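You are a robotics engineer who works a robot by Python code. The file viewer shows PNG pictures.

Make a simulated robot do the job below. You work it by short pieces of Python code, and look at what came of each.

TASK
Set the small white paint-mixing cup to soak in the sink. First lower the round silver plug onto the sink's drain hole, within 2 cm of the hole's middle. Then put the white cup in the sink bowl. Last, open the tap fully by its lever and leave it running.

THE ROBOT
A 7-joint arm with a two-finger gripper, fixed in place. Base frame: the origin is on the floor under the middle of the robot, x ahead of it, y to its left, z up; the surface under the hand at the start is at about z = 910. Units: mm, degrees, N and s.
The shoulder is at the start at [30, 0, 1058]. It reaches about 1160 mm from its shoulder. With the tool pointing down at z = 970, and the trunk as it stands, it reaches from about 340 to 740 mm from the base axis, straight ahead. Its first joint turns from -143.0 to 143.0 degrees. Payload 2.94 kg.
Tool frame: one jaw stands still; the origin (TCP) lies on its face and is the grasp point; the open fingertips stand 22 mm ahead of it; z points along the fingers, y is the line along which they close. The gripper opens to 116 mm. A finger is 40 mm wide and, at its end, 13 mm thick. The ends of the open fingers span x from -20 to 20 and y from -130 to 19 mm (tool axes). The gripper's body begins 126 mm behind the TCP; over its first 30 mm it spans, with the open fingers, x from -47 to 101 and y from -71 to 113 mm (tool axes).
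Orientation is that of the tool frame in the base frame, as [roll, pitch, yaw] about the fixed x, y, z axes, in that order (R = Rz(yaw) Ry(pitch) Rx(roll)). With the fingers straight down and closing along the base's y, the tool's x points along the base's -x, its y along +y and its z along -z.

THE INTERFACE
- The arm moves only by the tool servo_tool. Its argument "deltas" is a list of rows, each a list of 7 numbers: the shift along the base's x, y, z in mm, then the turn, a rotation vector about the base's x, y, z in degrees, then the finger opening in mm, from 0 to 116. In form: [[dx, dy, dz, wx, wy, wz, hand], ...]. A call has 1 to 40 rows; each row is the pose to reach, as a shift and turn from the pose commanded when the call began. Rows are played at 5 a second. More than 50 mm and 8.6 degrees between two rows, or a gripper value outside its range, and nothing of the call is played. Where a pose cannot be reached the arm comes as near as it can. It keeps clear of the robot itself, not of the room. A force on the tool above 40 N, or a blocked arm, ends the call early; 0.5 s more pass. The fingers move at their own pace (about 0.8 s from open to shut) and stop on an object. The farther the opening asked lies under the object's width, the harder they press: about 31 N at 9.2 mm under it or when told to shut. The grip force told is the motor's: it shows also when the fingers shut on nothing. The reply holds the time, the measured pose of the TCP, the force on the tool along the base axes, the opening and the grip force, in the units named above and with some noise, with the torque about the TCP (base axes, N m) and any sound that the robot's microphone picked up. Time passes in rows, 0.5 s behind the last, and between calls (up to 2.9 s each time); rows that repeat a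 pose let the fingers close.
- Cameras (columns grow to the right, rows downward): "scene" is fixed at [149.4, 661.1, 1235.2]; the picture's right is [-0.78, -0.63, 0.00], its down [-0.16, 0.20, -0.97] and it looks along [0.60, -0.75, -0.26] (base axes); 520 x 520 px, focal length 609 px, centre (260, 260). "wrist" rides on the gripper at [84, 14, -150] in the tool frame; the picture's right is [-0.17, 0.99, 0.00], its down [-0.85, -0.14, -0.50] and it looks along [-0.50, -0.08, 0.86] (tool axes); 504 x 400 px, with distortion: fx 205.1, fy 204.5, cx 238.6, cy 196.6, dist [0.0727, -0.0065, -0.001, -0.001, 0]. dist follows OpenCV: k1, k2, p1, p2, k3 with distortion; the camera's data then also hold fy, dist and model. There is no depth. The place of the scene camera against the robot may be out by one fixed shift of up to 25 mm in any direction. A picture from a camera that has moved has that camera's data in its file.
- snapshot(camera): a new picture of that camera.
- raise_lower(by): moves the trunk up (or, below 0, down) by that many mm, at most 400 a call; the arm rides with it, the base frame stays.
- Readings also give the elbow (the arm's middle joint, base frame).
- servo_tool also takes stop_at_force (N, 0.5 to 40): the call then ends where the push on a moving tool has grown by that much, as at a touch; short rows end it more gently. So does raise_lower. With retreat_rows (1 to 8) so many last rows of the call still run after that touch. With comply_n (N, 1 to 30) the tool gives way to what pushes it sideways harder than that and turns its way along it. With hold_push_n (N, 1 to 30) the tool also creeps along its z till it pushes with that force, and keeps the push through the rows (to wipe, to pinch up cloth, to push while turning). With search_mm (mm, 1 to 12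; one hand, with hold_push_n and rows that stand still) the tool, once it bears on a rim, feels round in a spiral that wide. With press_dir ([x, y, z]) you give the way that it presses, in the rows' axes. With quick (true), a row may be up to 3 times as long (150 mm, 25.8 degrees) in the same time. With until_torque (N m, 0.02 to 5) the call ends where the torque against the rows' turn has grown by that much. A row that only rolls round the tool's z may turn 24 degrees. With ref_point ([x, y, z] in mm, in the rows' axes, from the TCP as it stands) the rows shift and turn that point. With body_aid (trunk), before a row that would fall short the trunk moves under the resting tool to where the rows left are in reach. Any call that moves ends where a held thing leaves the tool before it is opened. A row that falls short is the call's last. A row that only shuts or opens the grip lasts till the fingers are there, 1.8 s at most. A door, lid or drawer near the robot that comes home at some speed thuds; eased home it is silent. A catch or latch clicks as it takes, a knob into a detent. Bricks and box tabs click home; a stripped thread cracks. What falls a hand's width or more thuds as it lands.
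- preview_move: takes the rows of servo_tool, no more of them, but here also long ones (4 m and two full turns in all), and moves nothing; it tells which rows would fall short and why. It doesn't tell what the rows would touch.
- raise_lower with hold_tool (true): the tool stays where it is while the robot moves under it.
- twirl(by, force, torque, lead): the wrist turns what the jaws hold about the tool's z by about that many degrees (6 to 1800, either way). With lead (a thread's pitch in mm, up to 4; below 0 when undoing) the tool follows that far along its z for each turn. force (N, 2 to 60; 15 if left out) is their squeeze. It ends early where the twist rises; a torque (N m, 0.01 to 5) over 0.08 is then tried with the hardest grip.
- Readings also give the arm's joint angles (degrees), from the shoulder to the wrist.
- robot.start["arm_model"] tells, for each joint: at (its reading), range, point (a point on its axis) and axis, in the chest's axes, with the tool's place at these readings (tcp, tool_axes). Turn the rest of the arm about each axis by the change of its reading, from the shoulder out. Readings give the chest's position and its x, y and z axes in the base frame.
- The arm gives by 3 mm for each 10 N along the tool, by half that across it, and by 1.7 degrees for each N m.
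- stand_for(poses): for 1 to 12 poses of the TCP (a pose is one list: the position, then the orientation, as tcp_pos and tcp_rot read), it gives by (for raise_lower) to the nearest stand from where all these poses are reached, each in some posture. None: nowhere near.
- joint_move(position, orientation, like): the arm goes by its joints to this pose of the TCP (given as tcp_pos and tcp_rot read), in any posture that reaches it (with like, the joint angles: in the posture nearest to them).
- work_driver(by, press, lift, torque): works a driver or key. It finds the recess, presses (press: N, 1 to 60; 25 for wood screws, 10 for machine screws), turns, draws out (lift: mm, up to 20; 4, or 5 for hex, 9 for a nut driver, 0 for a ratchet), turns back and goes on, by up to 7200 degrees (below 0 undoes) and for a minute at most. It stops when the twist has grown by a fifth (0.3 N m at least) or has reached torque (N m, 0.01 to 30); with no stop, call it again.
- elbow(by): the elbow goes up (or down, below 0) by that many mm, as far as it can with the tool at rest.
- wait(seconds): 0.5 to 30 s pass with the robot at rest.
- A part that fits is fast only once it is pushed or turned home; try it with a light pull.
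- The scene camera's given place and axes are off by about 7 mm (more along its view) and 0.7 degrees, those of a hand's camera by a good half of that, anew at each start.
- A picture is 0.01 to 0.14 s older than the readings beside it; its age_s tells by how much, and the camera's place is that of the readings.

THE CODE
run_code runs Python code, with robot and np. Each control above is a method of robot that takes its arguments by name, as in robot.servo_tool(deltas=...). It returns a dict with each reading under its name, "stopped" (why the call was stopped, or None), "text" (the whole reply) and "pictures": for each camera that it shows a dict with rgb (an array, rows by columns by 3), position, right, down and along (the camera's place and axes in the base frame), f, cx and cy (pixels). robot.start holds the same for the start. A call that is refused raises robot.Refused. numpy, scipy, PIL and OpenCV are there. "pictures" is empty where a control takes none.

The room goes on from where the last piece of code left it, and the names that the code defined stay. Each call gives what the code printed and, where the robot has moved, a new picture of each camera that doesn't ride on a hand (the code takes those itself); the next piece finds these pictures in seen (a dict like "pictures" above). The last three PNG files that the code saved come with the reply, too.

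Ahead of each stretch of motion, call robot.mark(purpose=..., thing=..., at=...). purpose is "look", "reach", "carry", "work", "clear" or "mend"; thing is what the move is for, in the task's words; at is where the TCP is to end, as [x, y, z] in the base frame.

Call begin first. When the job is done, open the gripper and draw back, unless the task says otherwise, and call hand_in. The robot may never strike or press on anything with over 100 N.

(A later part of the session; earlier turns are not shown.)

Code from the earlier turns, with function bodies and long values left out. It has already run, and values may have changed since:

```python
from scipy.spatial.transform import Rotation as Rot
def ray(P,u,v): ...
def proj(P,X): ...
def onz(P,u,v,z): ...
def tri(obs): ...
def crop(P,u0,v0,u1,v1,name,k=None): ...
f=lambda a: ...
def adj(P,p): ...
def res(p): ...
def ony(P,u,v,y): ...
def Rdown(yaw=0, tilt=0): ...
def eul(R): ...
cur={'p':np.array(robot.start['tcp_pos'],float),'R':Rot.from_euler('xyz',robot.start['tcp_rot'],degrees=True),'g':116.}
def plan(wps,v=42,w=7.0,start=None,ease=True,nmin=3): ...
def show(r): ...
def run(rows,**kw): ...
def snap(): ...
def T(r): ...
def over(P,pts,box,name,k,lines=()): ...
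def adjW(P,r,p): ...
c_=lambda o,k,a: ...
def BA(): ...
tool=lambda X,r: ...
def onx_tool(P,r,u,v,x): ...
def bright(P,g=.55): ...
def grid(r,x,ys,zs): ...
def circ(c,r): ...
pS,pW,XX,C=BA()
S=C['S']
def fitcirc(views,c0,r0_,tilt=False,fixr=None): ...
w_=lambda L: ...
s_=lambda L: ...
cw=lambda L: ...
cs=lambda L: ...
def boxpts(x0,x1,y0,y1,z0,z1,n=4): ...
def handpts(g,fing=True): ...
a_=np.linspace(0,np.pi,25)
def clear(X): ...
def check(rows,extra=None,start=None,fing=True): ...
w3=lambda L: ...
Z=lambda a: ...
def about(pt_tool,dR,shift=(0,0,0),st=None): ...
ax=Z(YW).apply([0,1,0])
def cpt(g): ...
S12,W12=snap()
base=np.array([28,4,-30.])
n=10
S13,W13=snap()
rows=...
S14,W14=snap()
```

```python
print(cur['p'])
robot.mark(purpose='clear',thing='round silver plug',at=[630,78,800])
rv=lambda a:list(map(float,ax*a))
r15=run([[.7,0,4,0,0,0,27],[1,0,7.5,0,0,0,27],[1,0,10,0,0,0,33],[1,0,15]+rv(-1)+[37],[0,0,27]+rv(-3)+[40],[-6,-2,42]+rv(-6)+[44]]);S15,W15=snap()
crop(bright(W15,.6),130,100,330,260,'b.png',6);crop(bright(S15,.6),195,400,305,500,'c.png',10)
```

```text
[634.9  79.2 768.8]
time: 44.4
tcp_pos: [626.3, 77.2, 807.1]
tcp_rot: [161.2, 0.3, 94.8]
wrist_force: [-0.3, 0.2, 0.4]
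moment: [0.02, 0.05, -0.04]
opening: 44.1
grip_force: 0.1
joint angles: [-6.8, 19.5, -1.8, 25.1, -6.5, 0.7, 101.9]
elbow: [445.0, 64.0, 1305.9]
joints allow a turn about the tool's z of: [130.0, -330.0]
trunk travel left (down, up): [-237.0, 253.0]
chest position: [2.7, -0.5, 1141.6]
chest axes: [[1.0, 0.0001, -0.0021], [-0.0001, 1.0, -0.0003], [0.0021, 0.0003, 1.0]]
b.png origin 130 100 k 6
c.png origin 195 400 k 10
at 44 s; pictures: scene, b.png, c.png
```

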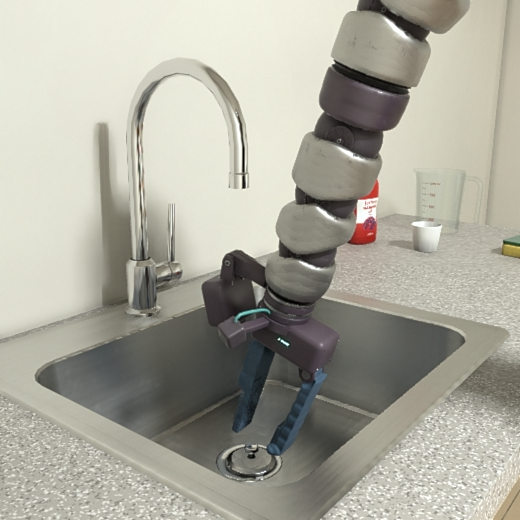

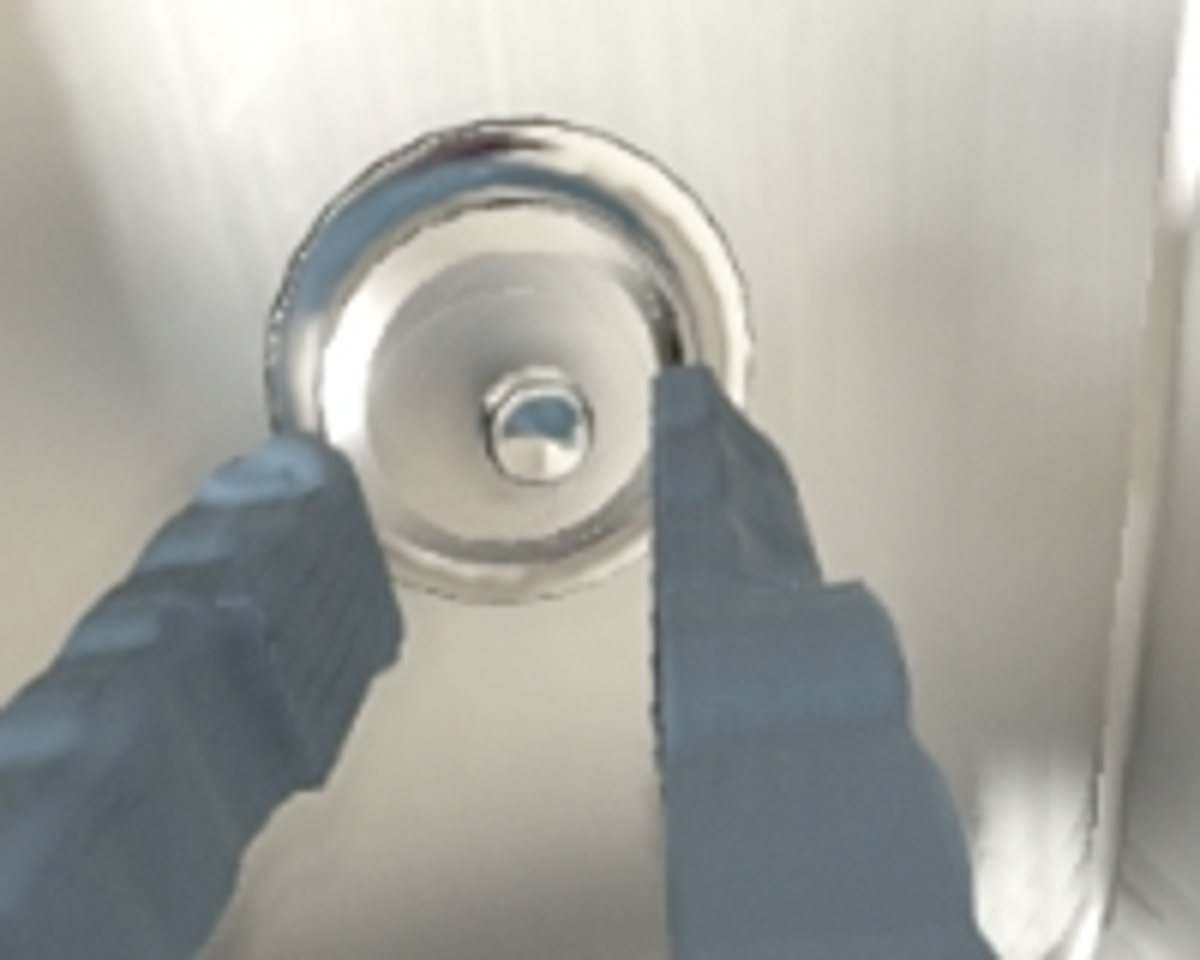

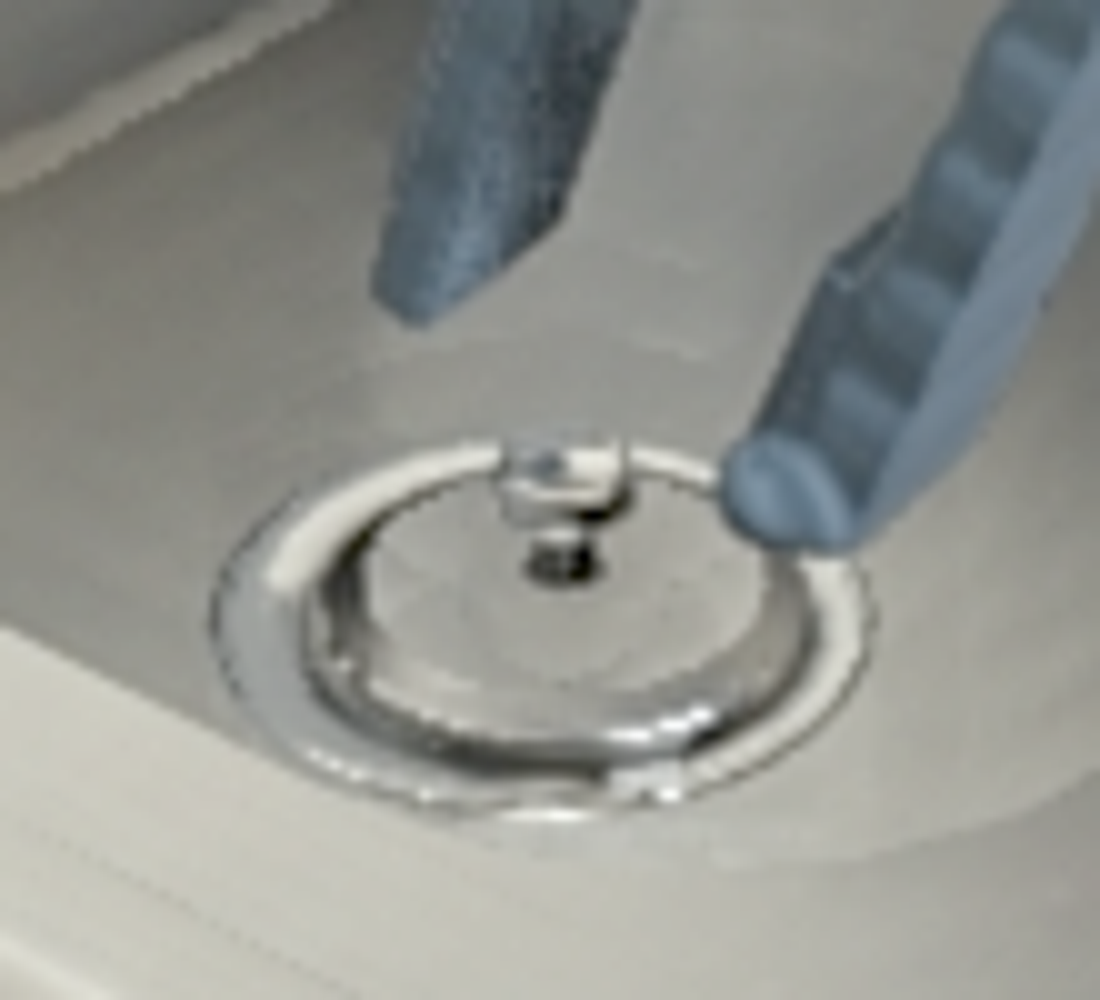

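```python
cur['p'],cur['R']=T(r15)
print('plug knob',tri([(adjW(W15,r15,pW),*w_([(542,436)])[0]),(S,*s_([(566,465)])[0])]))
CR=np.array([658.7,-552.7,964.7]);Rc=Rdown(-38,26)
Pc=CR-Rc.apply([0,-31.3,-13]);print(Pc)
rows=plan([([566,10,865],Rdown(0,22)*Z(80),50),([535,-75,990],Rdown(-10,22)*Z(60),62),([575,-300,1055],Rdown(-26,23)*Z(22),80),(Pc+Rc.apply([0,12,-75]),Rc,86),(Pc+Rc.apply([0,7,-30]),Rc,84),(Pc+Rc.apply([0,5,0]),Rc,80)])
check(rows)
cupP=np.vstack([circ(CR,31.3),circ(CR-[0,0,25],28)])
print([int(np.linalg.norm((cur['p']+l[:3]+(Rot.from_rotvec(l[3:6],degrees=True)*cur['R']).apply(handpts(l[6])))[:,None]-cupP,axis=2).min()) for l in rows])
print([Rc.inv().apply(cur['p']+l[:3]-Pc).round().tolist() for l in rows[-6:]])
print(len(rows),robot.preview_move(deltas=rows)['text'])
```

```text
plug knob (array([620.7,  77.9, 761. ]), [0.3, 0.3])
[ 682.5 -531.5  953. ]
tap 37 [46, 40, 40, 37, 41, 45, 56, 76, 99, 125, 153, 183, 214, 245, 274, 302, 331, 360, 389, 406, 414, 419]
bottle 43 [525, 515, 503, 490, 481, 473, 463, 441, 408, 374, 339, 304, 268, 233, 197, 162, 128, 96, 68, 54, 47, 43]
wall 146 
counter 12 [83, 68, 51, 53, 60, 61, 53, 52, 60, 75, 88, 98, 105, 108, 109, 108, 103, 95, 82, 48, 24, 12]
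[545, 533, 514, 497, 488, 476, 452, 417, 377, 336, 296, 256, 217, 180, 145, 114, 87, 67, 40, 8, 6, 6]
[[57.0, 45.0, -129.0], [29.0, 28.0, -106.0], [3.0, 13.0, -79.0], [-1.0, 8.0, -40.0], [0.0, 6.0, -13.0], [-0.0, 5.0, 0.0]]
22 every row is in reach
at 44 s; pictures: scene
```

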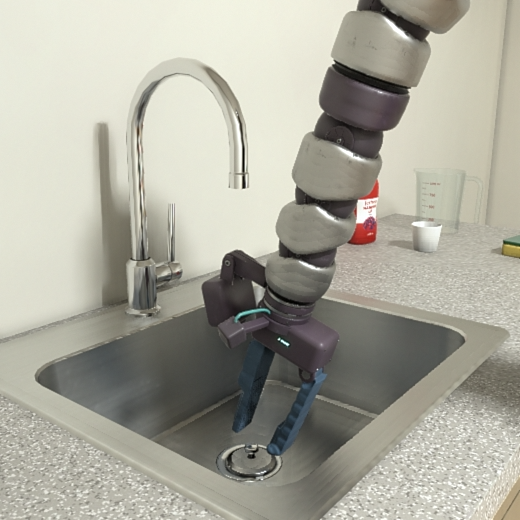

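```python
def plan2(wps,v=42,w=7,nin=3,nout=7,start=None):
    fine=np.array([[0]*6+[(start or cur)['g']]]+plan(wps,v=v/30,w=w/30,start=start,ease=False));L=(len(fine)-1)/30;n=3
    while True:
        sp=np.array([min(1,(i+1)/nin,(n-i)/nout) for i in range(n)])
        if sp.sum()>=L:break
        n+=1
    ix=np.cumsum(sp)/sp.sum()*(len(fine)-1)
    return [[float(np.interp(i,np.arange(len(fine)),fine[:,j])) for j in range(7)] for i in ix]
rows=plan2([([566,10,865],Rdown(0,22)*Z(80),50),([535,-75,990],Rdown(-10,22)*Z(60),62),([575,-300,1055],Rdown(-26,23)*Z(22),80),(Pc+Rc.apply([0,12,-75]),Rc,86),(Pc+Rc.apply([0,7,-30]),Rc,84),(Pc+Rc.apply([0,4,0]),Rc,80)])
check(rows)
pv=robot.preview_move(deltas=rows)['text'];assert 'every row' in pv
robot.mark(purpose='reach',thing='small white paint-mixing cup',at=[float(a) for a in Pc])
r16=run(rows);S16,W16=snap()
crop(W16,110,110,310,290,'b.png',6);crop(bright(S16,.8),350,120,520,290,'c.png',6)
```

```text
tap 37 [46, 40, 40, 37, 41, 45, 56, 76, 99, 125, 153, 183, 214, 245, 274, 302, 331, 360, 385, 401, 407, 413, 418, 420]
bottle 44 [525, 515, 503, 490, 481, 473, 463, 441, 408, 374, 339, 304, 268, 233, 197, 162, 128, 96, 72, 58, 53, 48, 45, 44]
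wall 147 
counter 12 [83, 68, 51, 53, 60, 61, 53, 52, 60, 75, 88, 98, 105, 108, 109, 108, 103, 95, 84, 64, 43, 27, 17, 12]
time: 50.3
tcp_pos: [683.8, -529.7, 950.6]
tcp_rot: [179.8, 25.6, 141.9]
wrist_force: [0.4, -0.9, -0.3]
moment: [-0.03, 0.01, 0.0]
opening: 81.2
grip_force: 0.1
joint angles: [16.8, 28.7, 15.4, 0.7, 2.7, 21.8, -10.5]
elbow: [422.7, -284.3, 1260.3]
joints allow a turn about the tool's z of: [180.0, -180.0]
trunk travel left (down, up): [-237.0, 253.0]
chest position: [2.5, -1.5, 1141.1]
chest axes: [[1.0, 0.0, -0.0022], [0.0, 1.0, 0.0018], [0.0022, -0.0018, 1.0]]
b.png origin 110 110 k 6
c.png origin 350 120 k 6
at 50 s; pictures: scene, b.png, c.png
```

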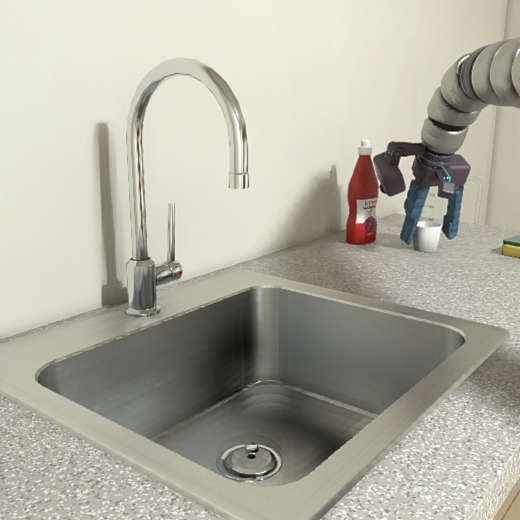

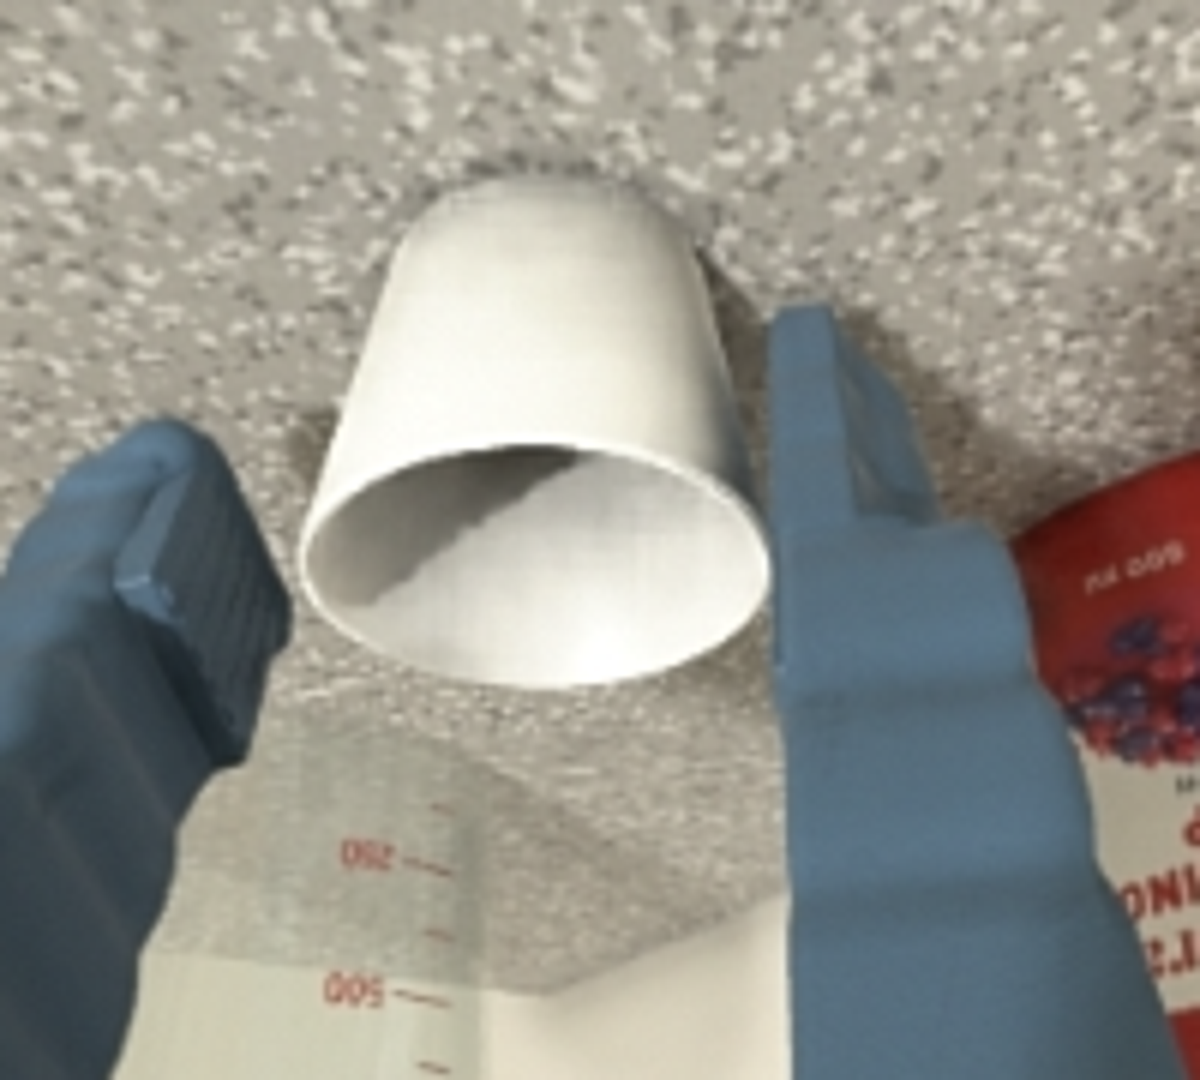

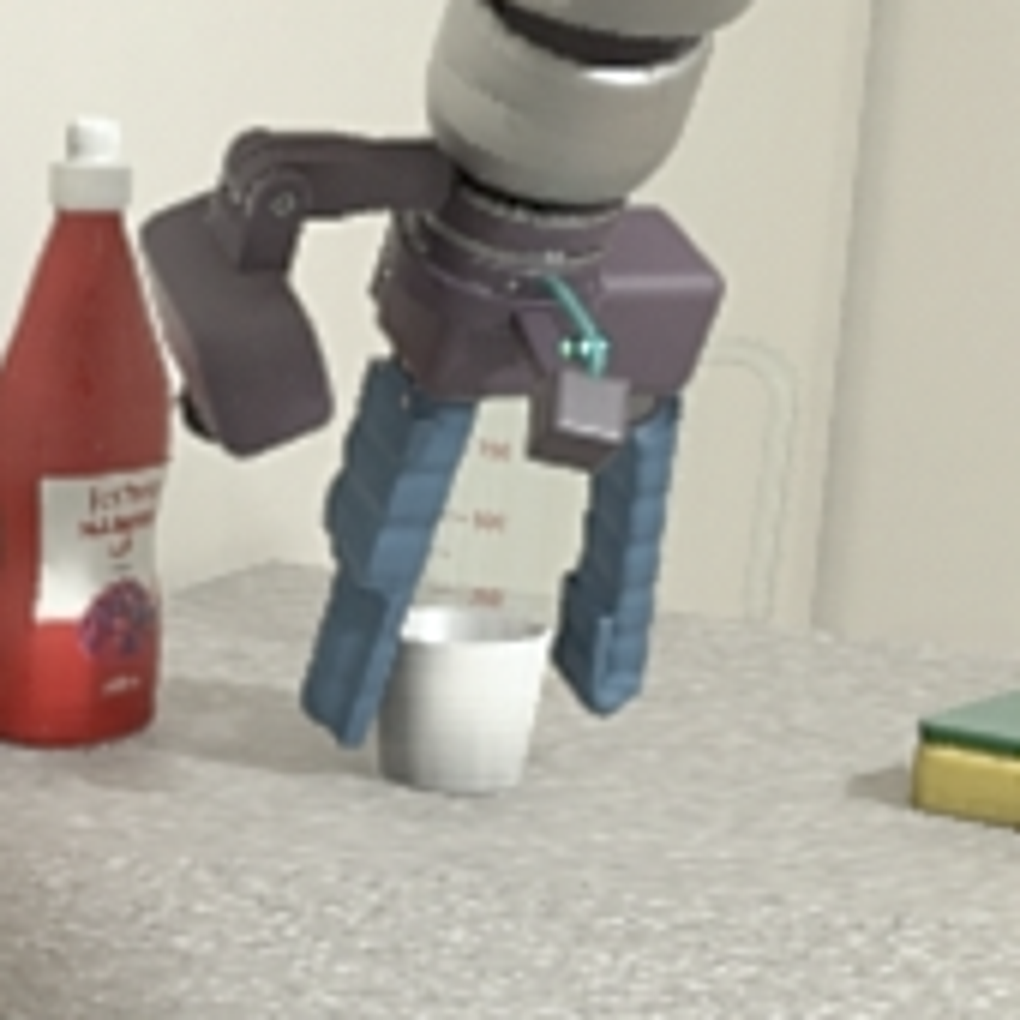

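```python
robot.mark(purpose='reach',thing='small white paint-mixing cup',at=[float(a) for a in r16['tcp_pos']])
r17=run([[0,0,0,0,0,0,68],[0,0,0,0,0,0,58]]);S17,W17=snap()
crop(W17,110,110,310,290,'b.png',6);crop(bright(S17,.8),350,120,520,290,'c.png',6)
```

```text
time: 51.7
tcp_pos: [685.2, -529.9, 951.2]
tcp_rot: [179.8, 25.7, 141.9]
wrist_force: [-0.3, -0.1, 0.1]
mean force: [0.27, 0.04, 0.27]
moment: [0.0, -0.02, 0.01]
opening: 59.8
grip_force: 5.2
joint angles: [16.9, 28.7, 15.3, 0.6, 2.7, 21.9, -10.4]
elbow: [424.1, -282.1, 1258.9]
joints allow a turn about the tool's z of: [180.0, -180.0]
trunk travel left (down, up): [-237.0, 253.0]
chest position: [2.5, -1.5, 1141.1]
chest axes: [[1.0, 0.0, -0.0021], [0.0, 1.0, 0.0017], [0.0021, -0.0017, 1.0]]
b.png origin 110 110 k 6
c.png origin 350 120 k 6
at 52 s; pictures: scene, b.png, c.png
```

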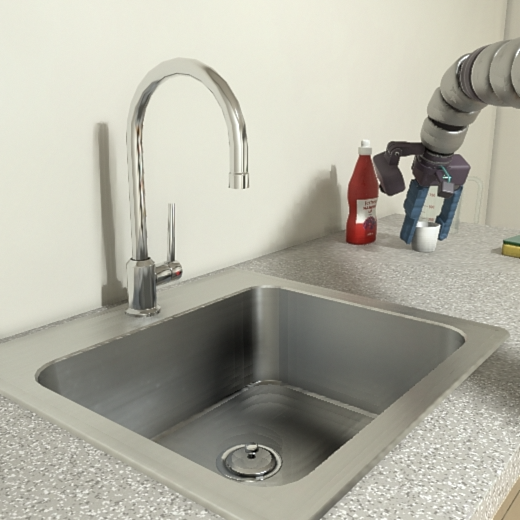

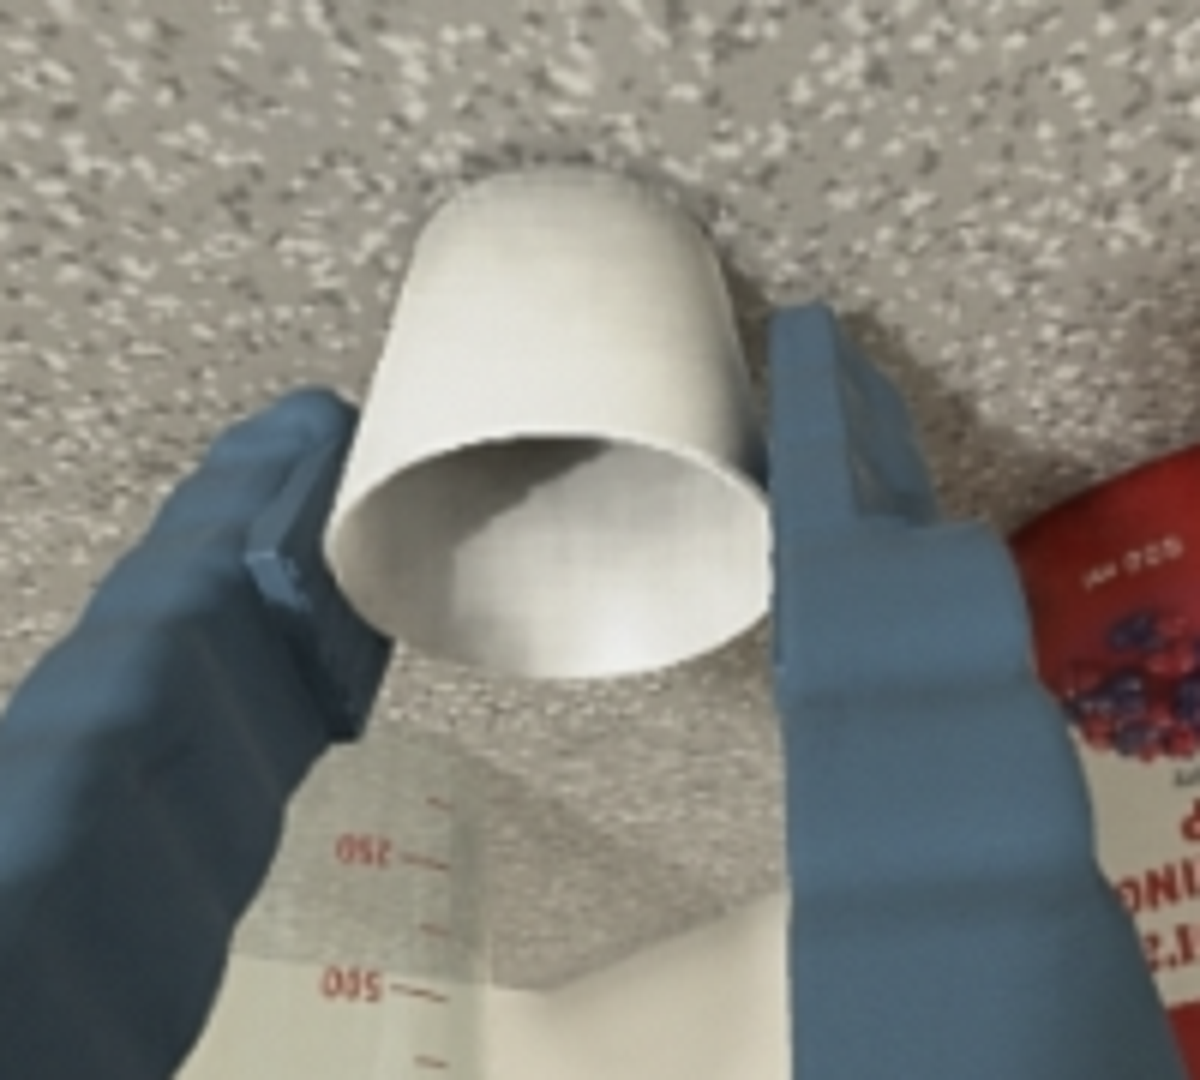

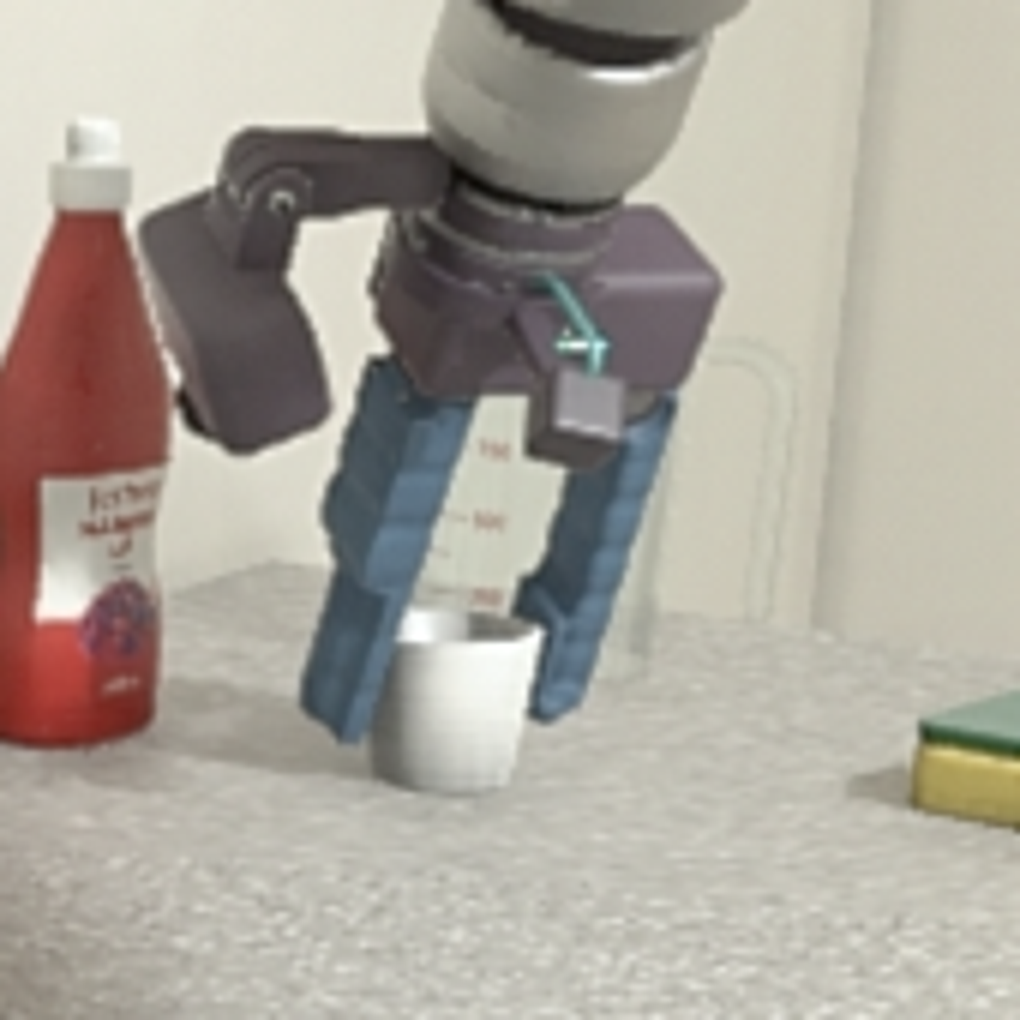

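```python
cur['p']=np.array(r17['tcp_pos'],float)
cupT=Rc.inv().apply(np.vstack([circ(CR+[2,2,0],31.3),circ(CR+[2,2,-55],25)])-cur['p'])
Rs=Rdown(0,26)
Ps=np.array([602,-2,778.])
rows=plan2([([668,-512,992],Rc,55),([600,-270,1015],Rdown(-18,26),55),([562,-70,990],Rdown(-3,26),55),([570,-22,905],Rs,55),(Ps+[0,0,16],Rs,55)],v=38,nout=5)
check(rows,cupT)
print(len(rows),robot.preview_move(deltas=rows)['text'])
```

```text
tap 70 [418, 410, 382, 351, 320, 292, 265, 241, 216, 188, 157, 126, 100, 80, 70, 70, 83, 93, 102, 112, 119, 117, 116]
bottle 47 [47, 55, 74, 97, 124, 151, 171, 192, 216, 243, 272, 302, 333, 365, 395, 415, 427, 435, 442, 448, 451, 453, 453]
wall 150 
counter 8 [8, 30, 44, 50, 54, 57, 59, 60, 61, 61, 59, 56, 52, 46, 44, 42, 45, 54, 32, 26, 23, 26, 28]
23 every row is in reach
at 52 s; pictures: scene
```

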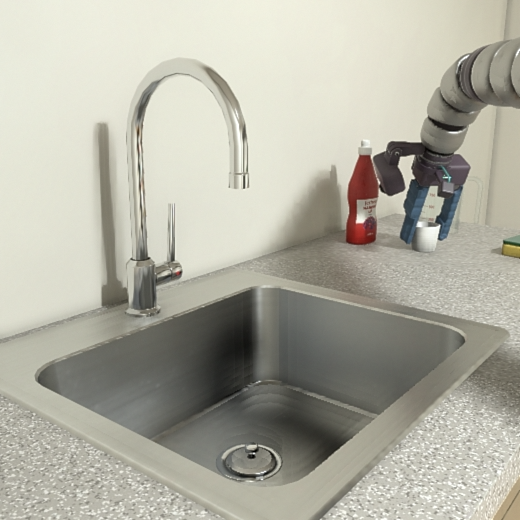

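```python
Ps=np.array([625,-4,778.])
rows=[[0,0,0,0,0,0,55]]+plan2([([668,-512,992],Rc,55),([610,-270,1015],Rdown(-18,26),55),([582,-70,990],Rdown(-3,26),55),([592,-22,905],Rs,55),(Ps+[0,0,16],Rs,55)],v=38,nout=5,start={**cur,'g':55})
check(rows,cupT)
pv=robot.preview_move(deltas=rows)['text'];assert 'every row' in pv
robot.mark(purpose='carry',thing='small white paint-mixing cup',at=[float(a) for a in Ps])
r18=run(rows);S18,W18=snap()
crop(W18,0,0,504,400,'b.png',3);crop(bright(S18,.8),190,280,420,500,'c.png',5)
```

```text
tap 50 [421, 418, 410, 382, 351, 320, 290, 263, 238, 213, 184, 154, 121, 90, 66, 51, 50, 63, 74, 84, 97, 100, 98, 98]
bottle 44 [44, 47, 55, 73, 95, 121, 147, 166, 185, 209, 235, 264, 294, 325, 356, 387, 406, 418, 426, 433, 438, 441, 443, 442]
wall 146 
counter -2 [-2, 8, 29, 44, 50, 54, 57, 59, 60, 61, 61, 59, 56, 52, 45, 44, 42, 45, 54, 51, 46, 45, 49, 51]
time: 57.9
tcp_pos: [625.2, -1.9, 795.6]
tcp_rot: [179.9, 25.8, 179.7]
wrist_force: [-0.2, -0.1, -0.6]
moment: [0.0, -0.01, -0.01]
opening: 58.7
grip_force: 11.2
joint angles: [12.8, 19.1, -19.4, 27.0, -30.6, -6.0, 57.1]
elbow: [427.2, 49.4, 1279.5]
joints allow a turn about the tool's z of: [270.0, -270.0]
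trunk travel left (down, up): [-237.0, 253.0]
chest position: [1.7, -0.3, 1143.1]
chest axes: [[1.0, 0.0, -0.002], [0.0, 1.0, 0.0], [0.002, 0.0, 1.0]]
b.png origin 0 0 k 3
c.png origin 190 280 k 5
at 58 s; pictures: scene, b.png, c.png
```

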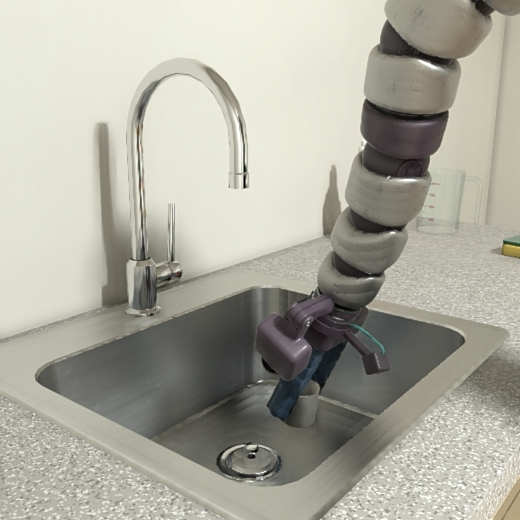

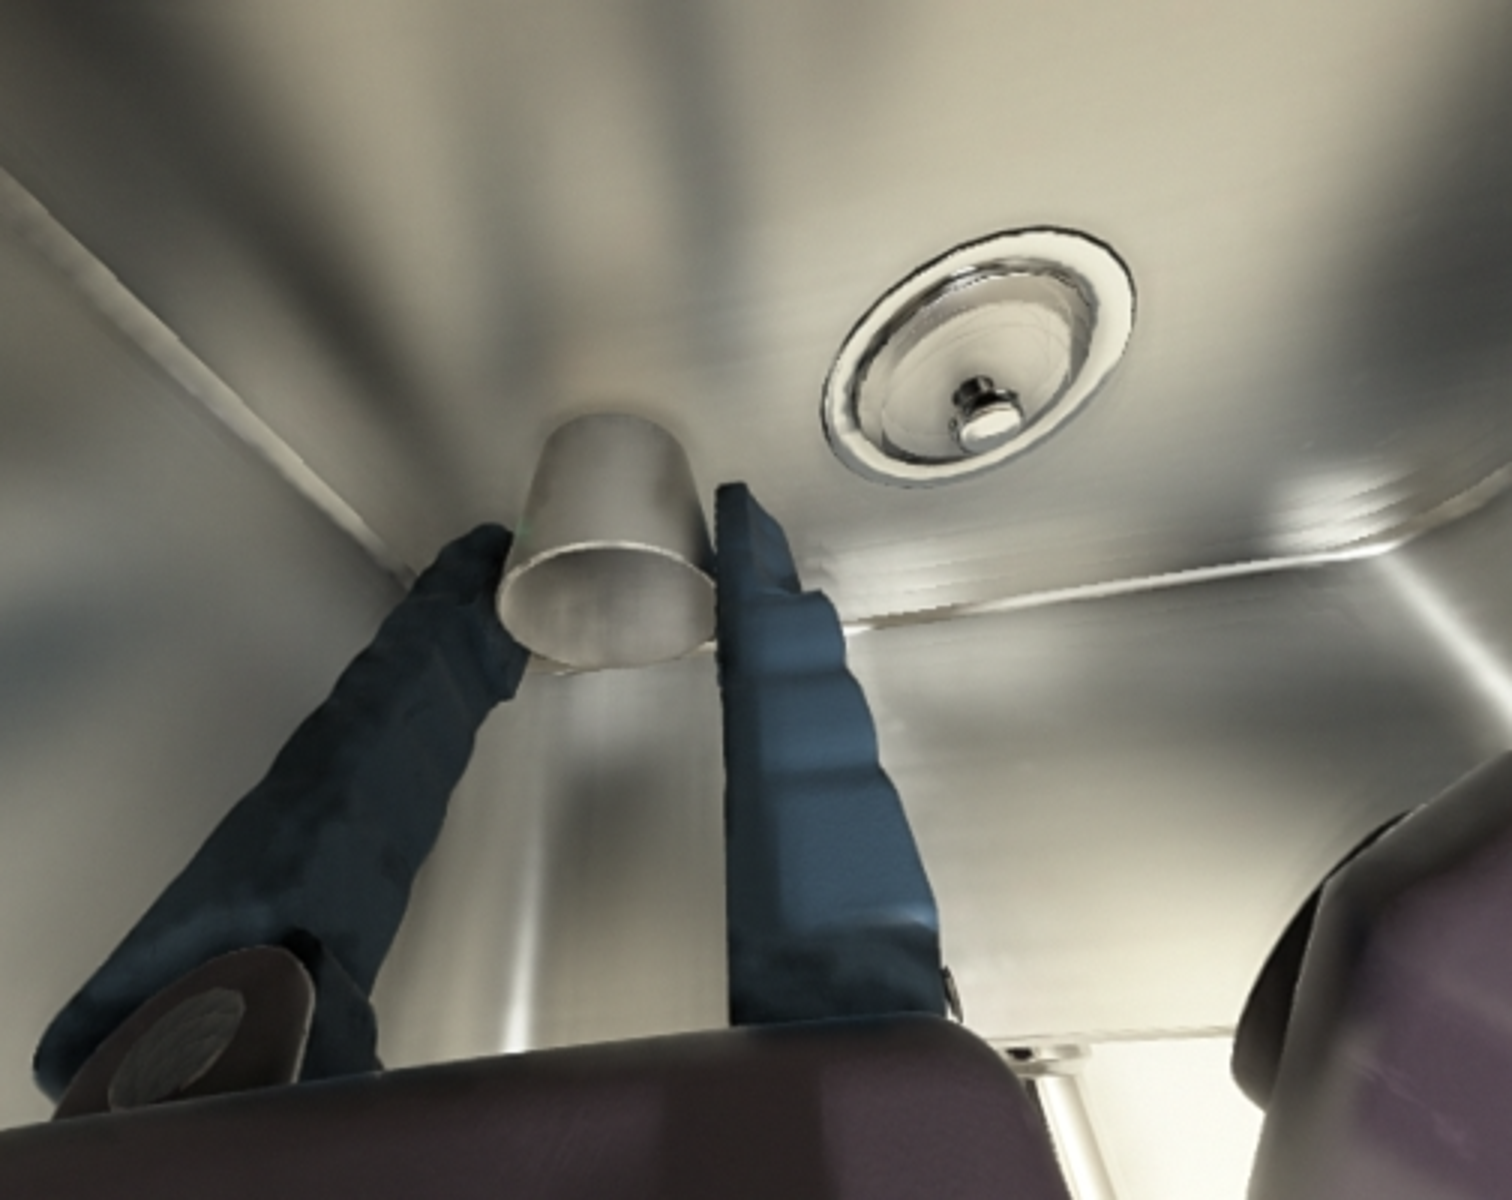

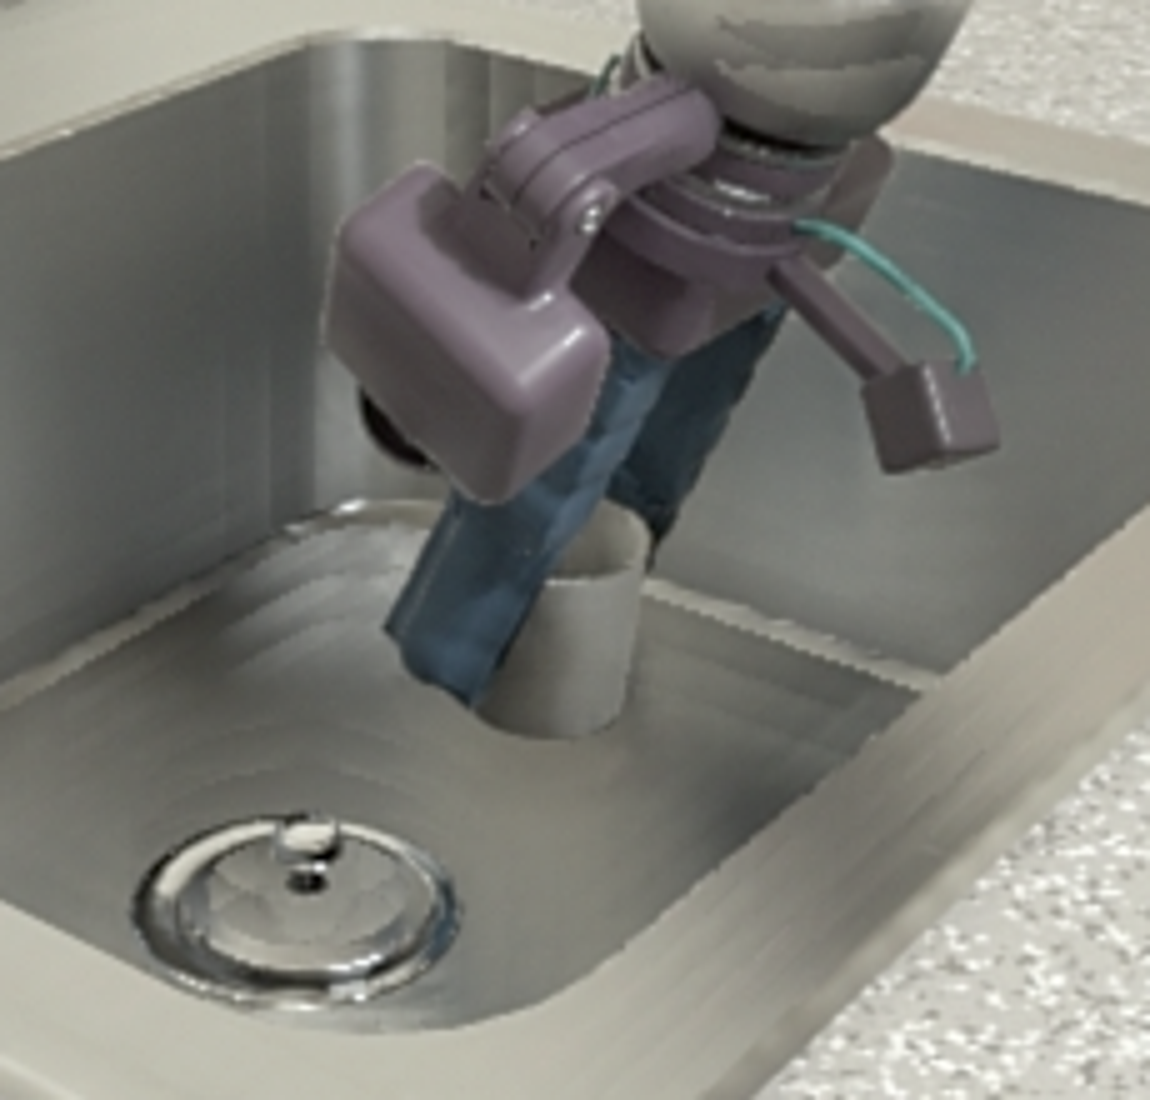

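```python
robot.mark(purpose='carry',thing='small white paint-mixing cup',at=[float(a) for a in Ps])
r19=run([[0,0,-3.2*i,0,0,0,55] for i in range(1,9)],stop_at_force=2.5);S19,W19=snap()
crop(bright(W19,.8),110,110,310,290,'b.png',6)
ims=[robot.snapshot(camera='scene')['pictures']['scene']['rgb'].astype(float) for i in range(8)]
crop({'rgb':np.mean(ims,0).astype('uint8')},120,195,200,325,'c.png',10)
```

```text
time: 59.6
tcp_pos: [626.5, -4.2, 781.7]
tcp_rot: [179.9, 25.8, 179.7]
wrist_force: [0.1, 0.0, 0.5]
moment: [0.02, 0.0, -0.05]
opening: 58.7
grip_force: 11.5
joint angles: [14.7, 19.7, -21.3, 26.5, -28.4, -6.1, 56.9]
elbow: [429.2, 48.9, 1266.2]
joints allow a turn about the tool's z of: [270.0, -260.0]
trunk travel left (down, up): [-237.0, 253.0]
chest position: [1.7, -0.2, 1143.1]
chest axes: [[1.0, 0.0, -0.002], [0.0, 1.0, -0.0001], [0.002, 0.0001, 1.0]]
stopped in row 6: the force on the tool changed by as much as was asked; the commanded pose now lies on the row's line, as far along as the tool got
b.png origin 110 110 k 6
c.png origin 120 195 k 10
at 60 s; pictures: scene, b.png, c.png
```

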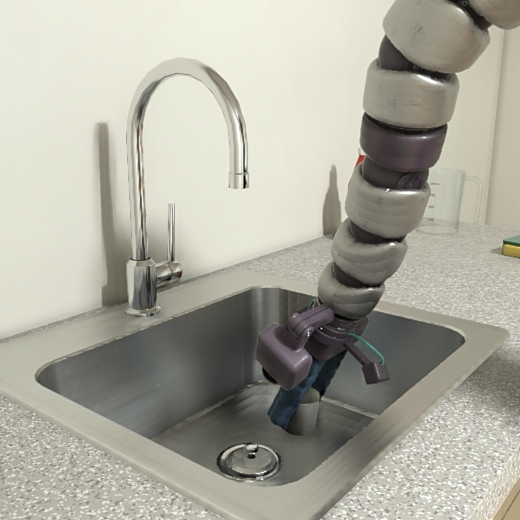

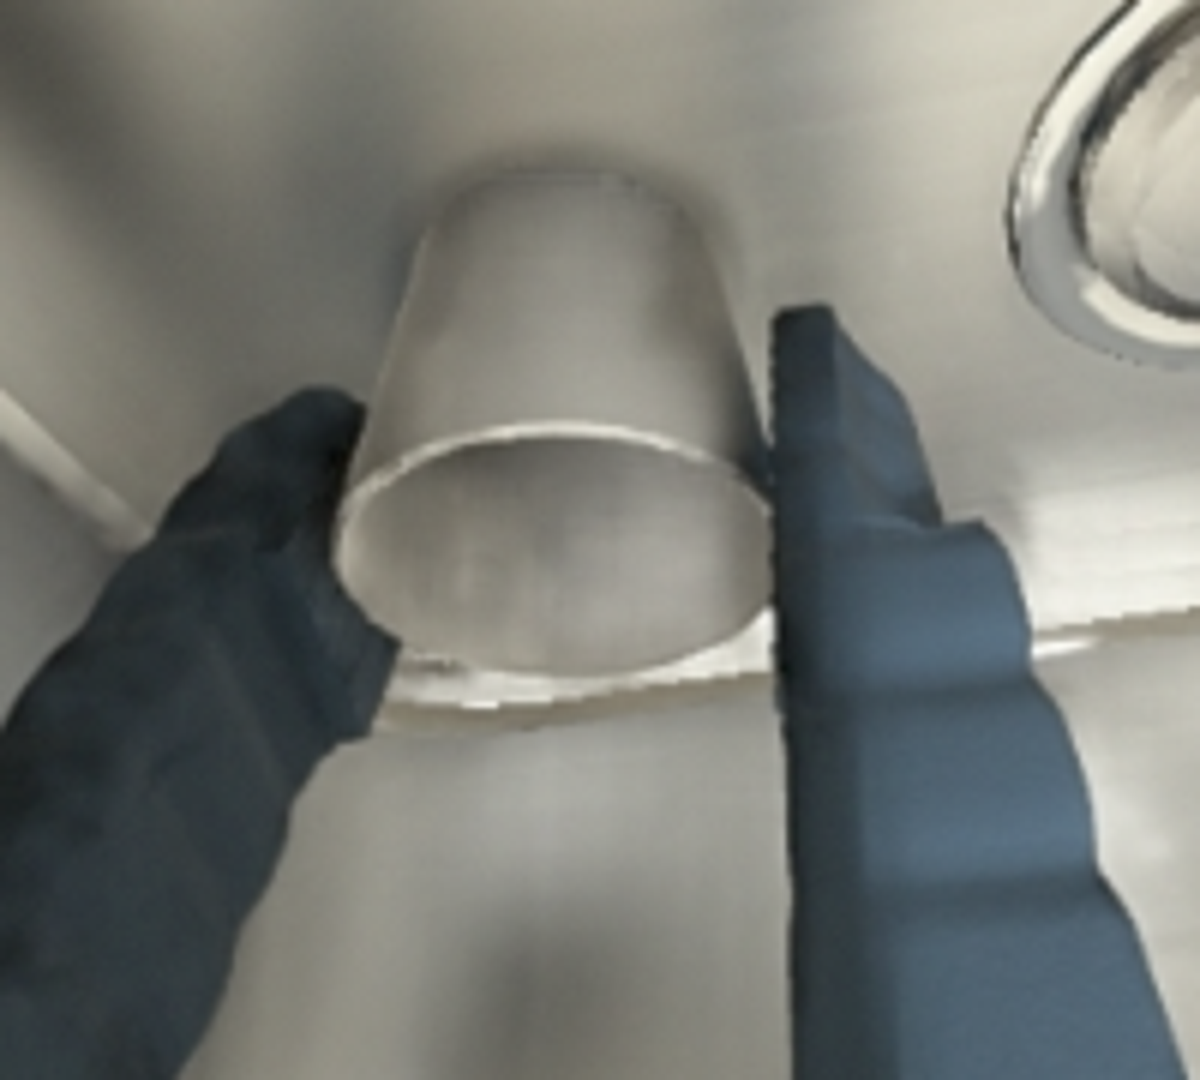

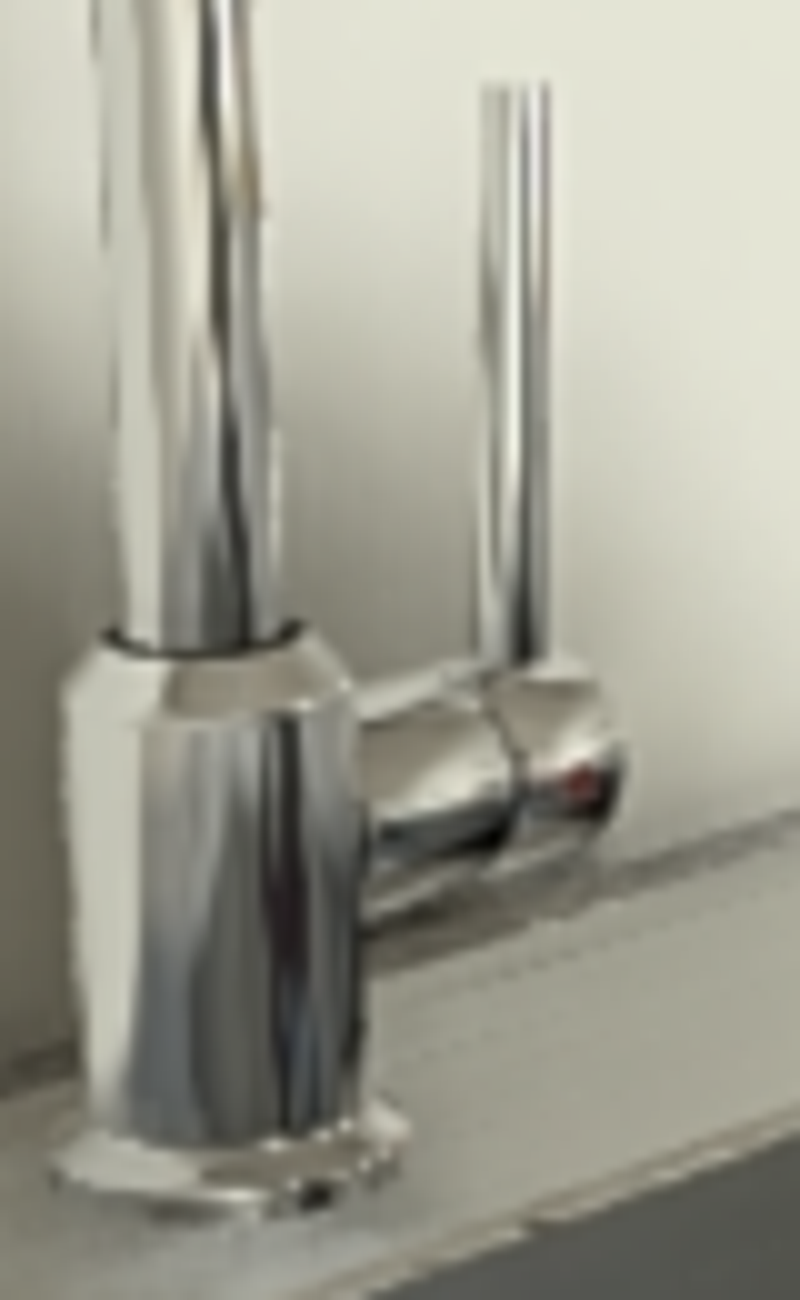

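```python
tap=np.vstack([[[827,82,z] for z in np.linspace(912,1160,25)],np.stack([731.5+95.5*np.cos(a_),82+0*a_,1160+95*np.sin(a_)],1),[[636,82,z] for z in np.linspace(1160,1115,6)]])
X_=lambda a:Rot.from_euler('x',a,degrees=True)
hub=np.array([827,25,965.]);top=np.array([827,16.4,1067.]);ul=(top-hub)/np.linalg.norm(top-hub)
G=top-18*ul
Rl=X_(5)*Rdown(45,55)
Pl=G-Rl.apply([0,-5.3,3]);print(Pl,Rl.as_matrix().round(2).tolist())
preL=Pl+Rl.apply([0,12,-55])
st={'p':cur['p']+[0,4,0],'R':cur['R'],'g':78}
rows=plan2([([603,0,835],Rs,78),([600,-22,920],Rdown(10,33),64),([665,-65,1020],Rdown(32,48),45),(preL,Rl,36)],start=st,nout=4)
check(rows,start=st)
full=[[0,4,0,0,0,0,78]]+[[l[0],l[1]+4]+l[2:] for l in rows]
def rel(p,R,g):return list(map(float,np.r_[p-cur['p'],(R*cur['R'].inv()).as_rotvec(degrees=True),g]))
more=[rel(hub+X_(a).apply(Pl-hub),X_(a)*Rl,20) for a in(0,15,30,45)]
check(more)
print(len(rows),robot.preview_move(deltas=full+more)['text'])
```

```text
[ 821.5   19.8 1051. ] [[-0.41, -0.71, 0.58], [-0.33, 0.7, 0.63], [-0.85, 0.06, -0.52]]
tap 49 [100, 106, 89, 88, 88, 88, 91, 97, 98, 88, 72, 60, 52, 49]
bottle 303 
wall 59 [249, 261, 267, 262, 255, 241, 222, 198, 171, 138, 106, 82, 67, 59]
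counter 36 [45, 36, 46, 46, 42, 41, 52, 69, 92, 113, 123, 132, 137, 139]
tap 18 [18, 42, 62, 75]
bottle 196 
wall 30 [30, 30, 30, 30]
counter 13 [110, 93, 53, 13]
14 every row is in reach
at 60 s; pictures: scene
```

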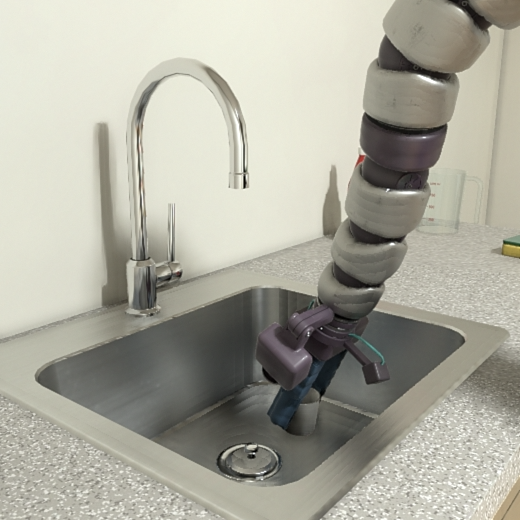

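```python
robot.mark(purpose='clear',thing='small white paint-mixing cup',at=[float(a) for a in st['p']])
run([[0,0,0,0,0,0,70],[0,4,0,0,0,0,78]])
robot.mark(purpose='reach',thing='tap lever',at=[float(a) for a in Pl])
r20=run(rows);S20,W20=snap()
crop(S20,0,0,520,520,'a.png',3);crop(W20,0,0,504,400,'b.png',3);crop(bright(W20,.8),150,90,330,270,'c.png',7)
```

```text
time: 60.8
tcp_pos: [625.9, 1.1, 780.7]
tcp_rot: [179.9, 25.7, 179.6]
wrist_force: [0.2, 0.4, 0.0]
moment: [0.01, 0.03, 0.0]
opening: 77.9
grip_force: 0.1
joint angles: [14.1, 19.7, -21.2, 26.5, -28.2, -6.0, 57.2]
elbow: [429.4, 52.2, 1263.1]
joints allow a turn about the tool's z of: [260.0, -270.0]
trunk travel left (down, up): [-237.0, 253.0]
chest position: [1.7, -0.2, 1143.1]
chest axes: [[1.0, 0.0, -0.002], [0.0, 1.0, -0.0001], [0.002, 0.0001, 1.0]]
time: 64.7
tcp_pos: [780.7, -4.4, 1080.0]
tcp_rot: [173.2, 58.4, -140.4]
wrist_force: [0.2, 0.6, 0.2]
moment: [0.01, 0.03, 0.0]
opening: 36.3
grip_force: 0.0
joint angles: [47.0, 17.9, -21.4, 15.4, -83.8, -20.4, 74.6]
elbow: [415.8, -143.5, 1362.8]
joints allow a turn about the tool's z of: [100.0, -270.0]
trunk travel left (down, up): [-237.0, 253.0]
chest position: [2.0, -0.8, 1143.1]
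chest axes: [[1.0, 0.0, -0.0021], [0.0, 1.0, 0.0007], [0.0021, -0.0007, 1.0]]
a.png origin 0 0 k 3
b.png origin 0 0 k 3
c.png origin 150 90 k 7
at 65 s; pictures: scene, a.png, b.png, c.png
```

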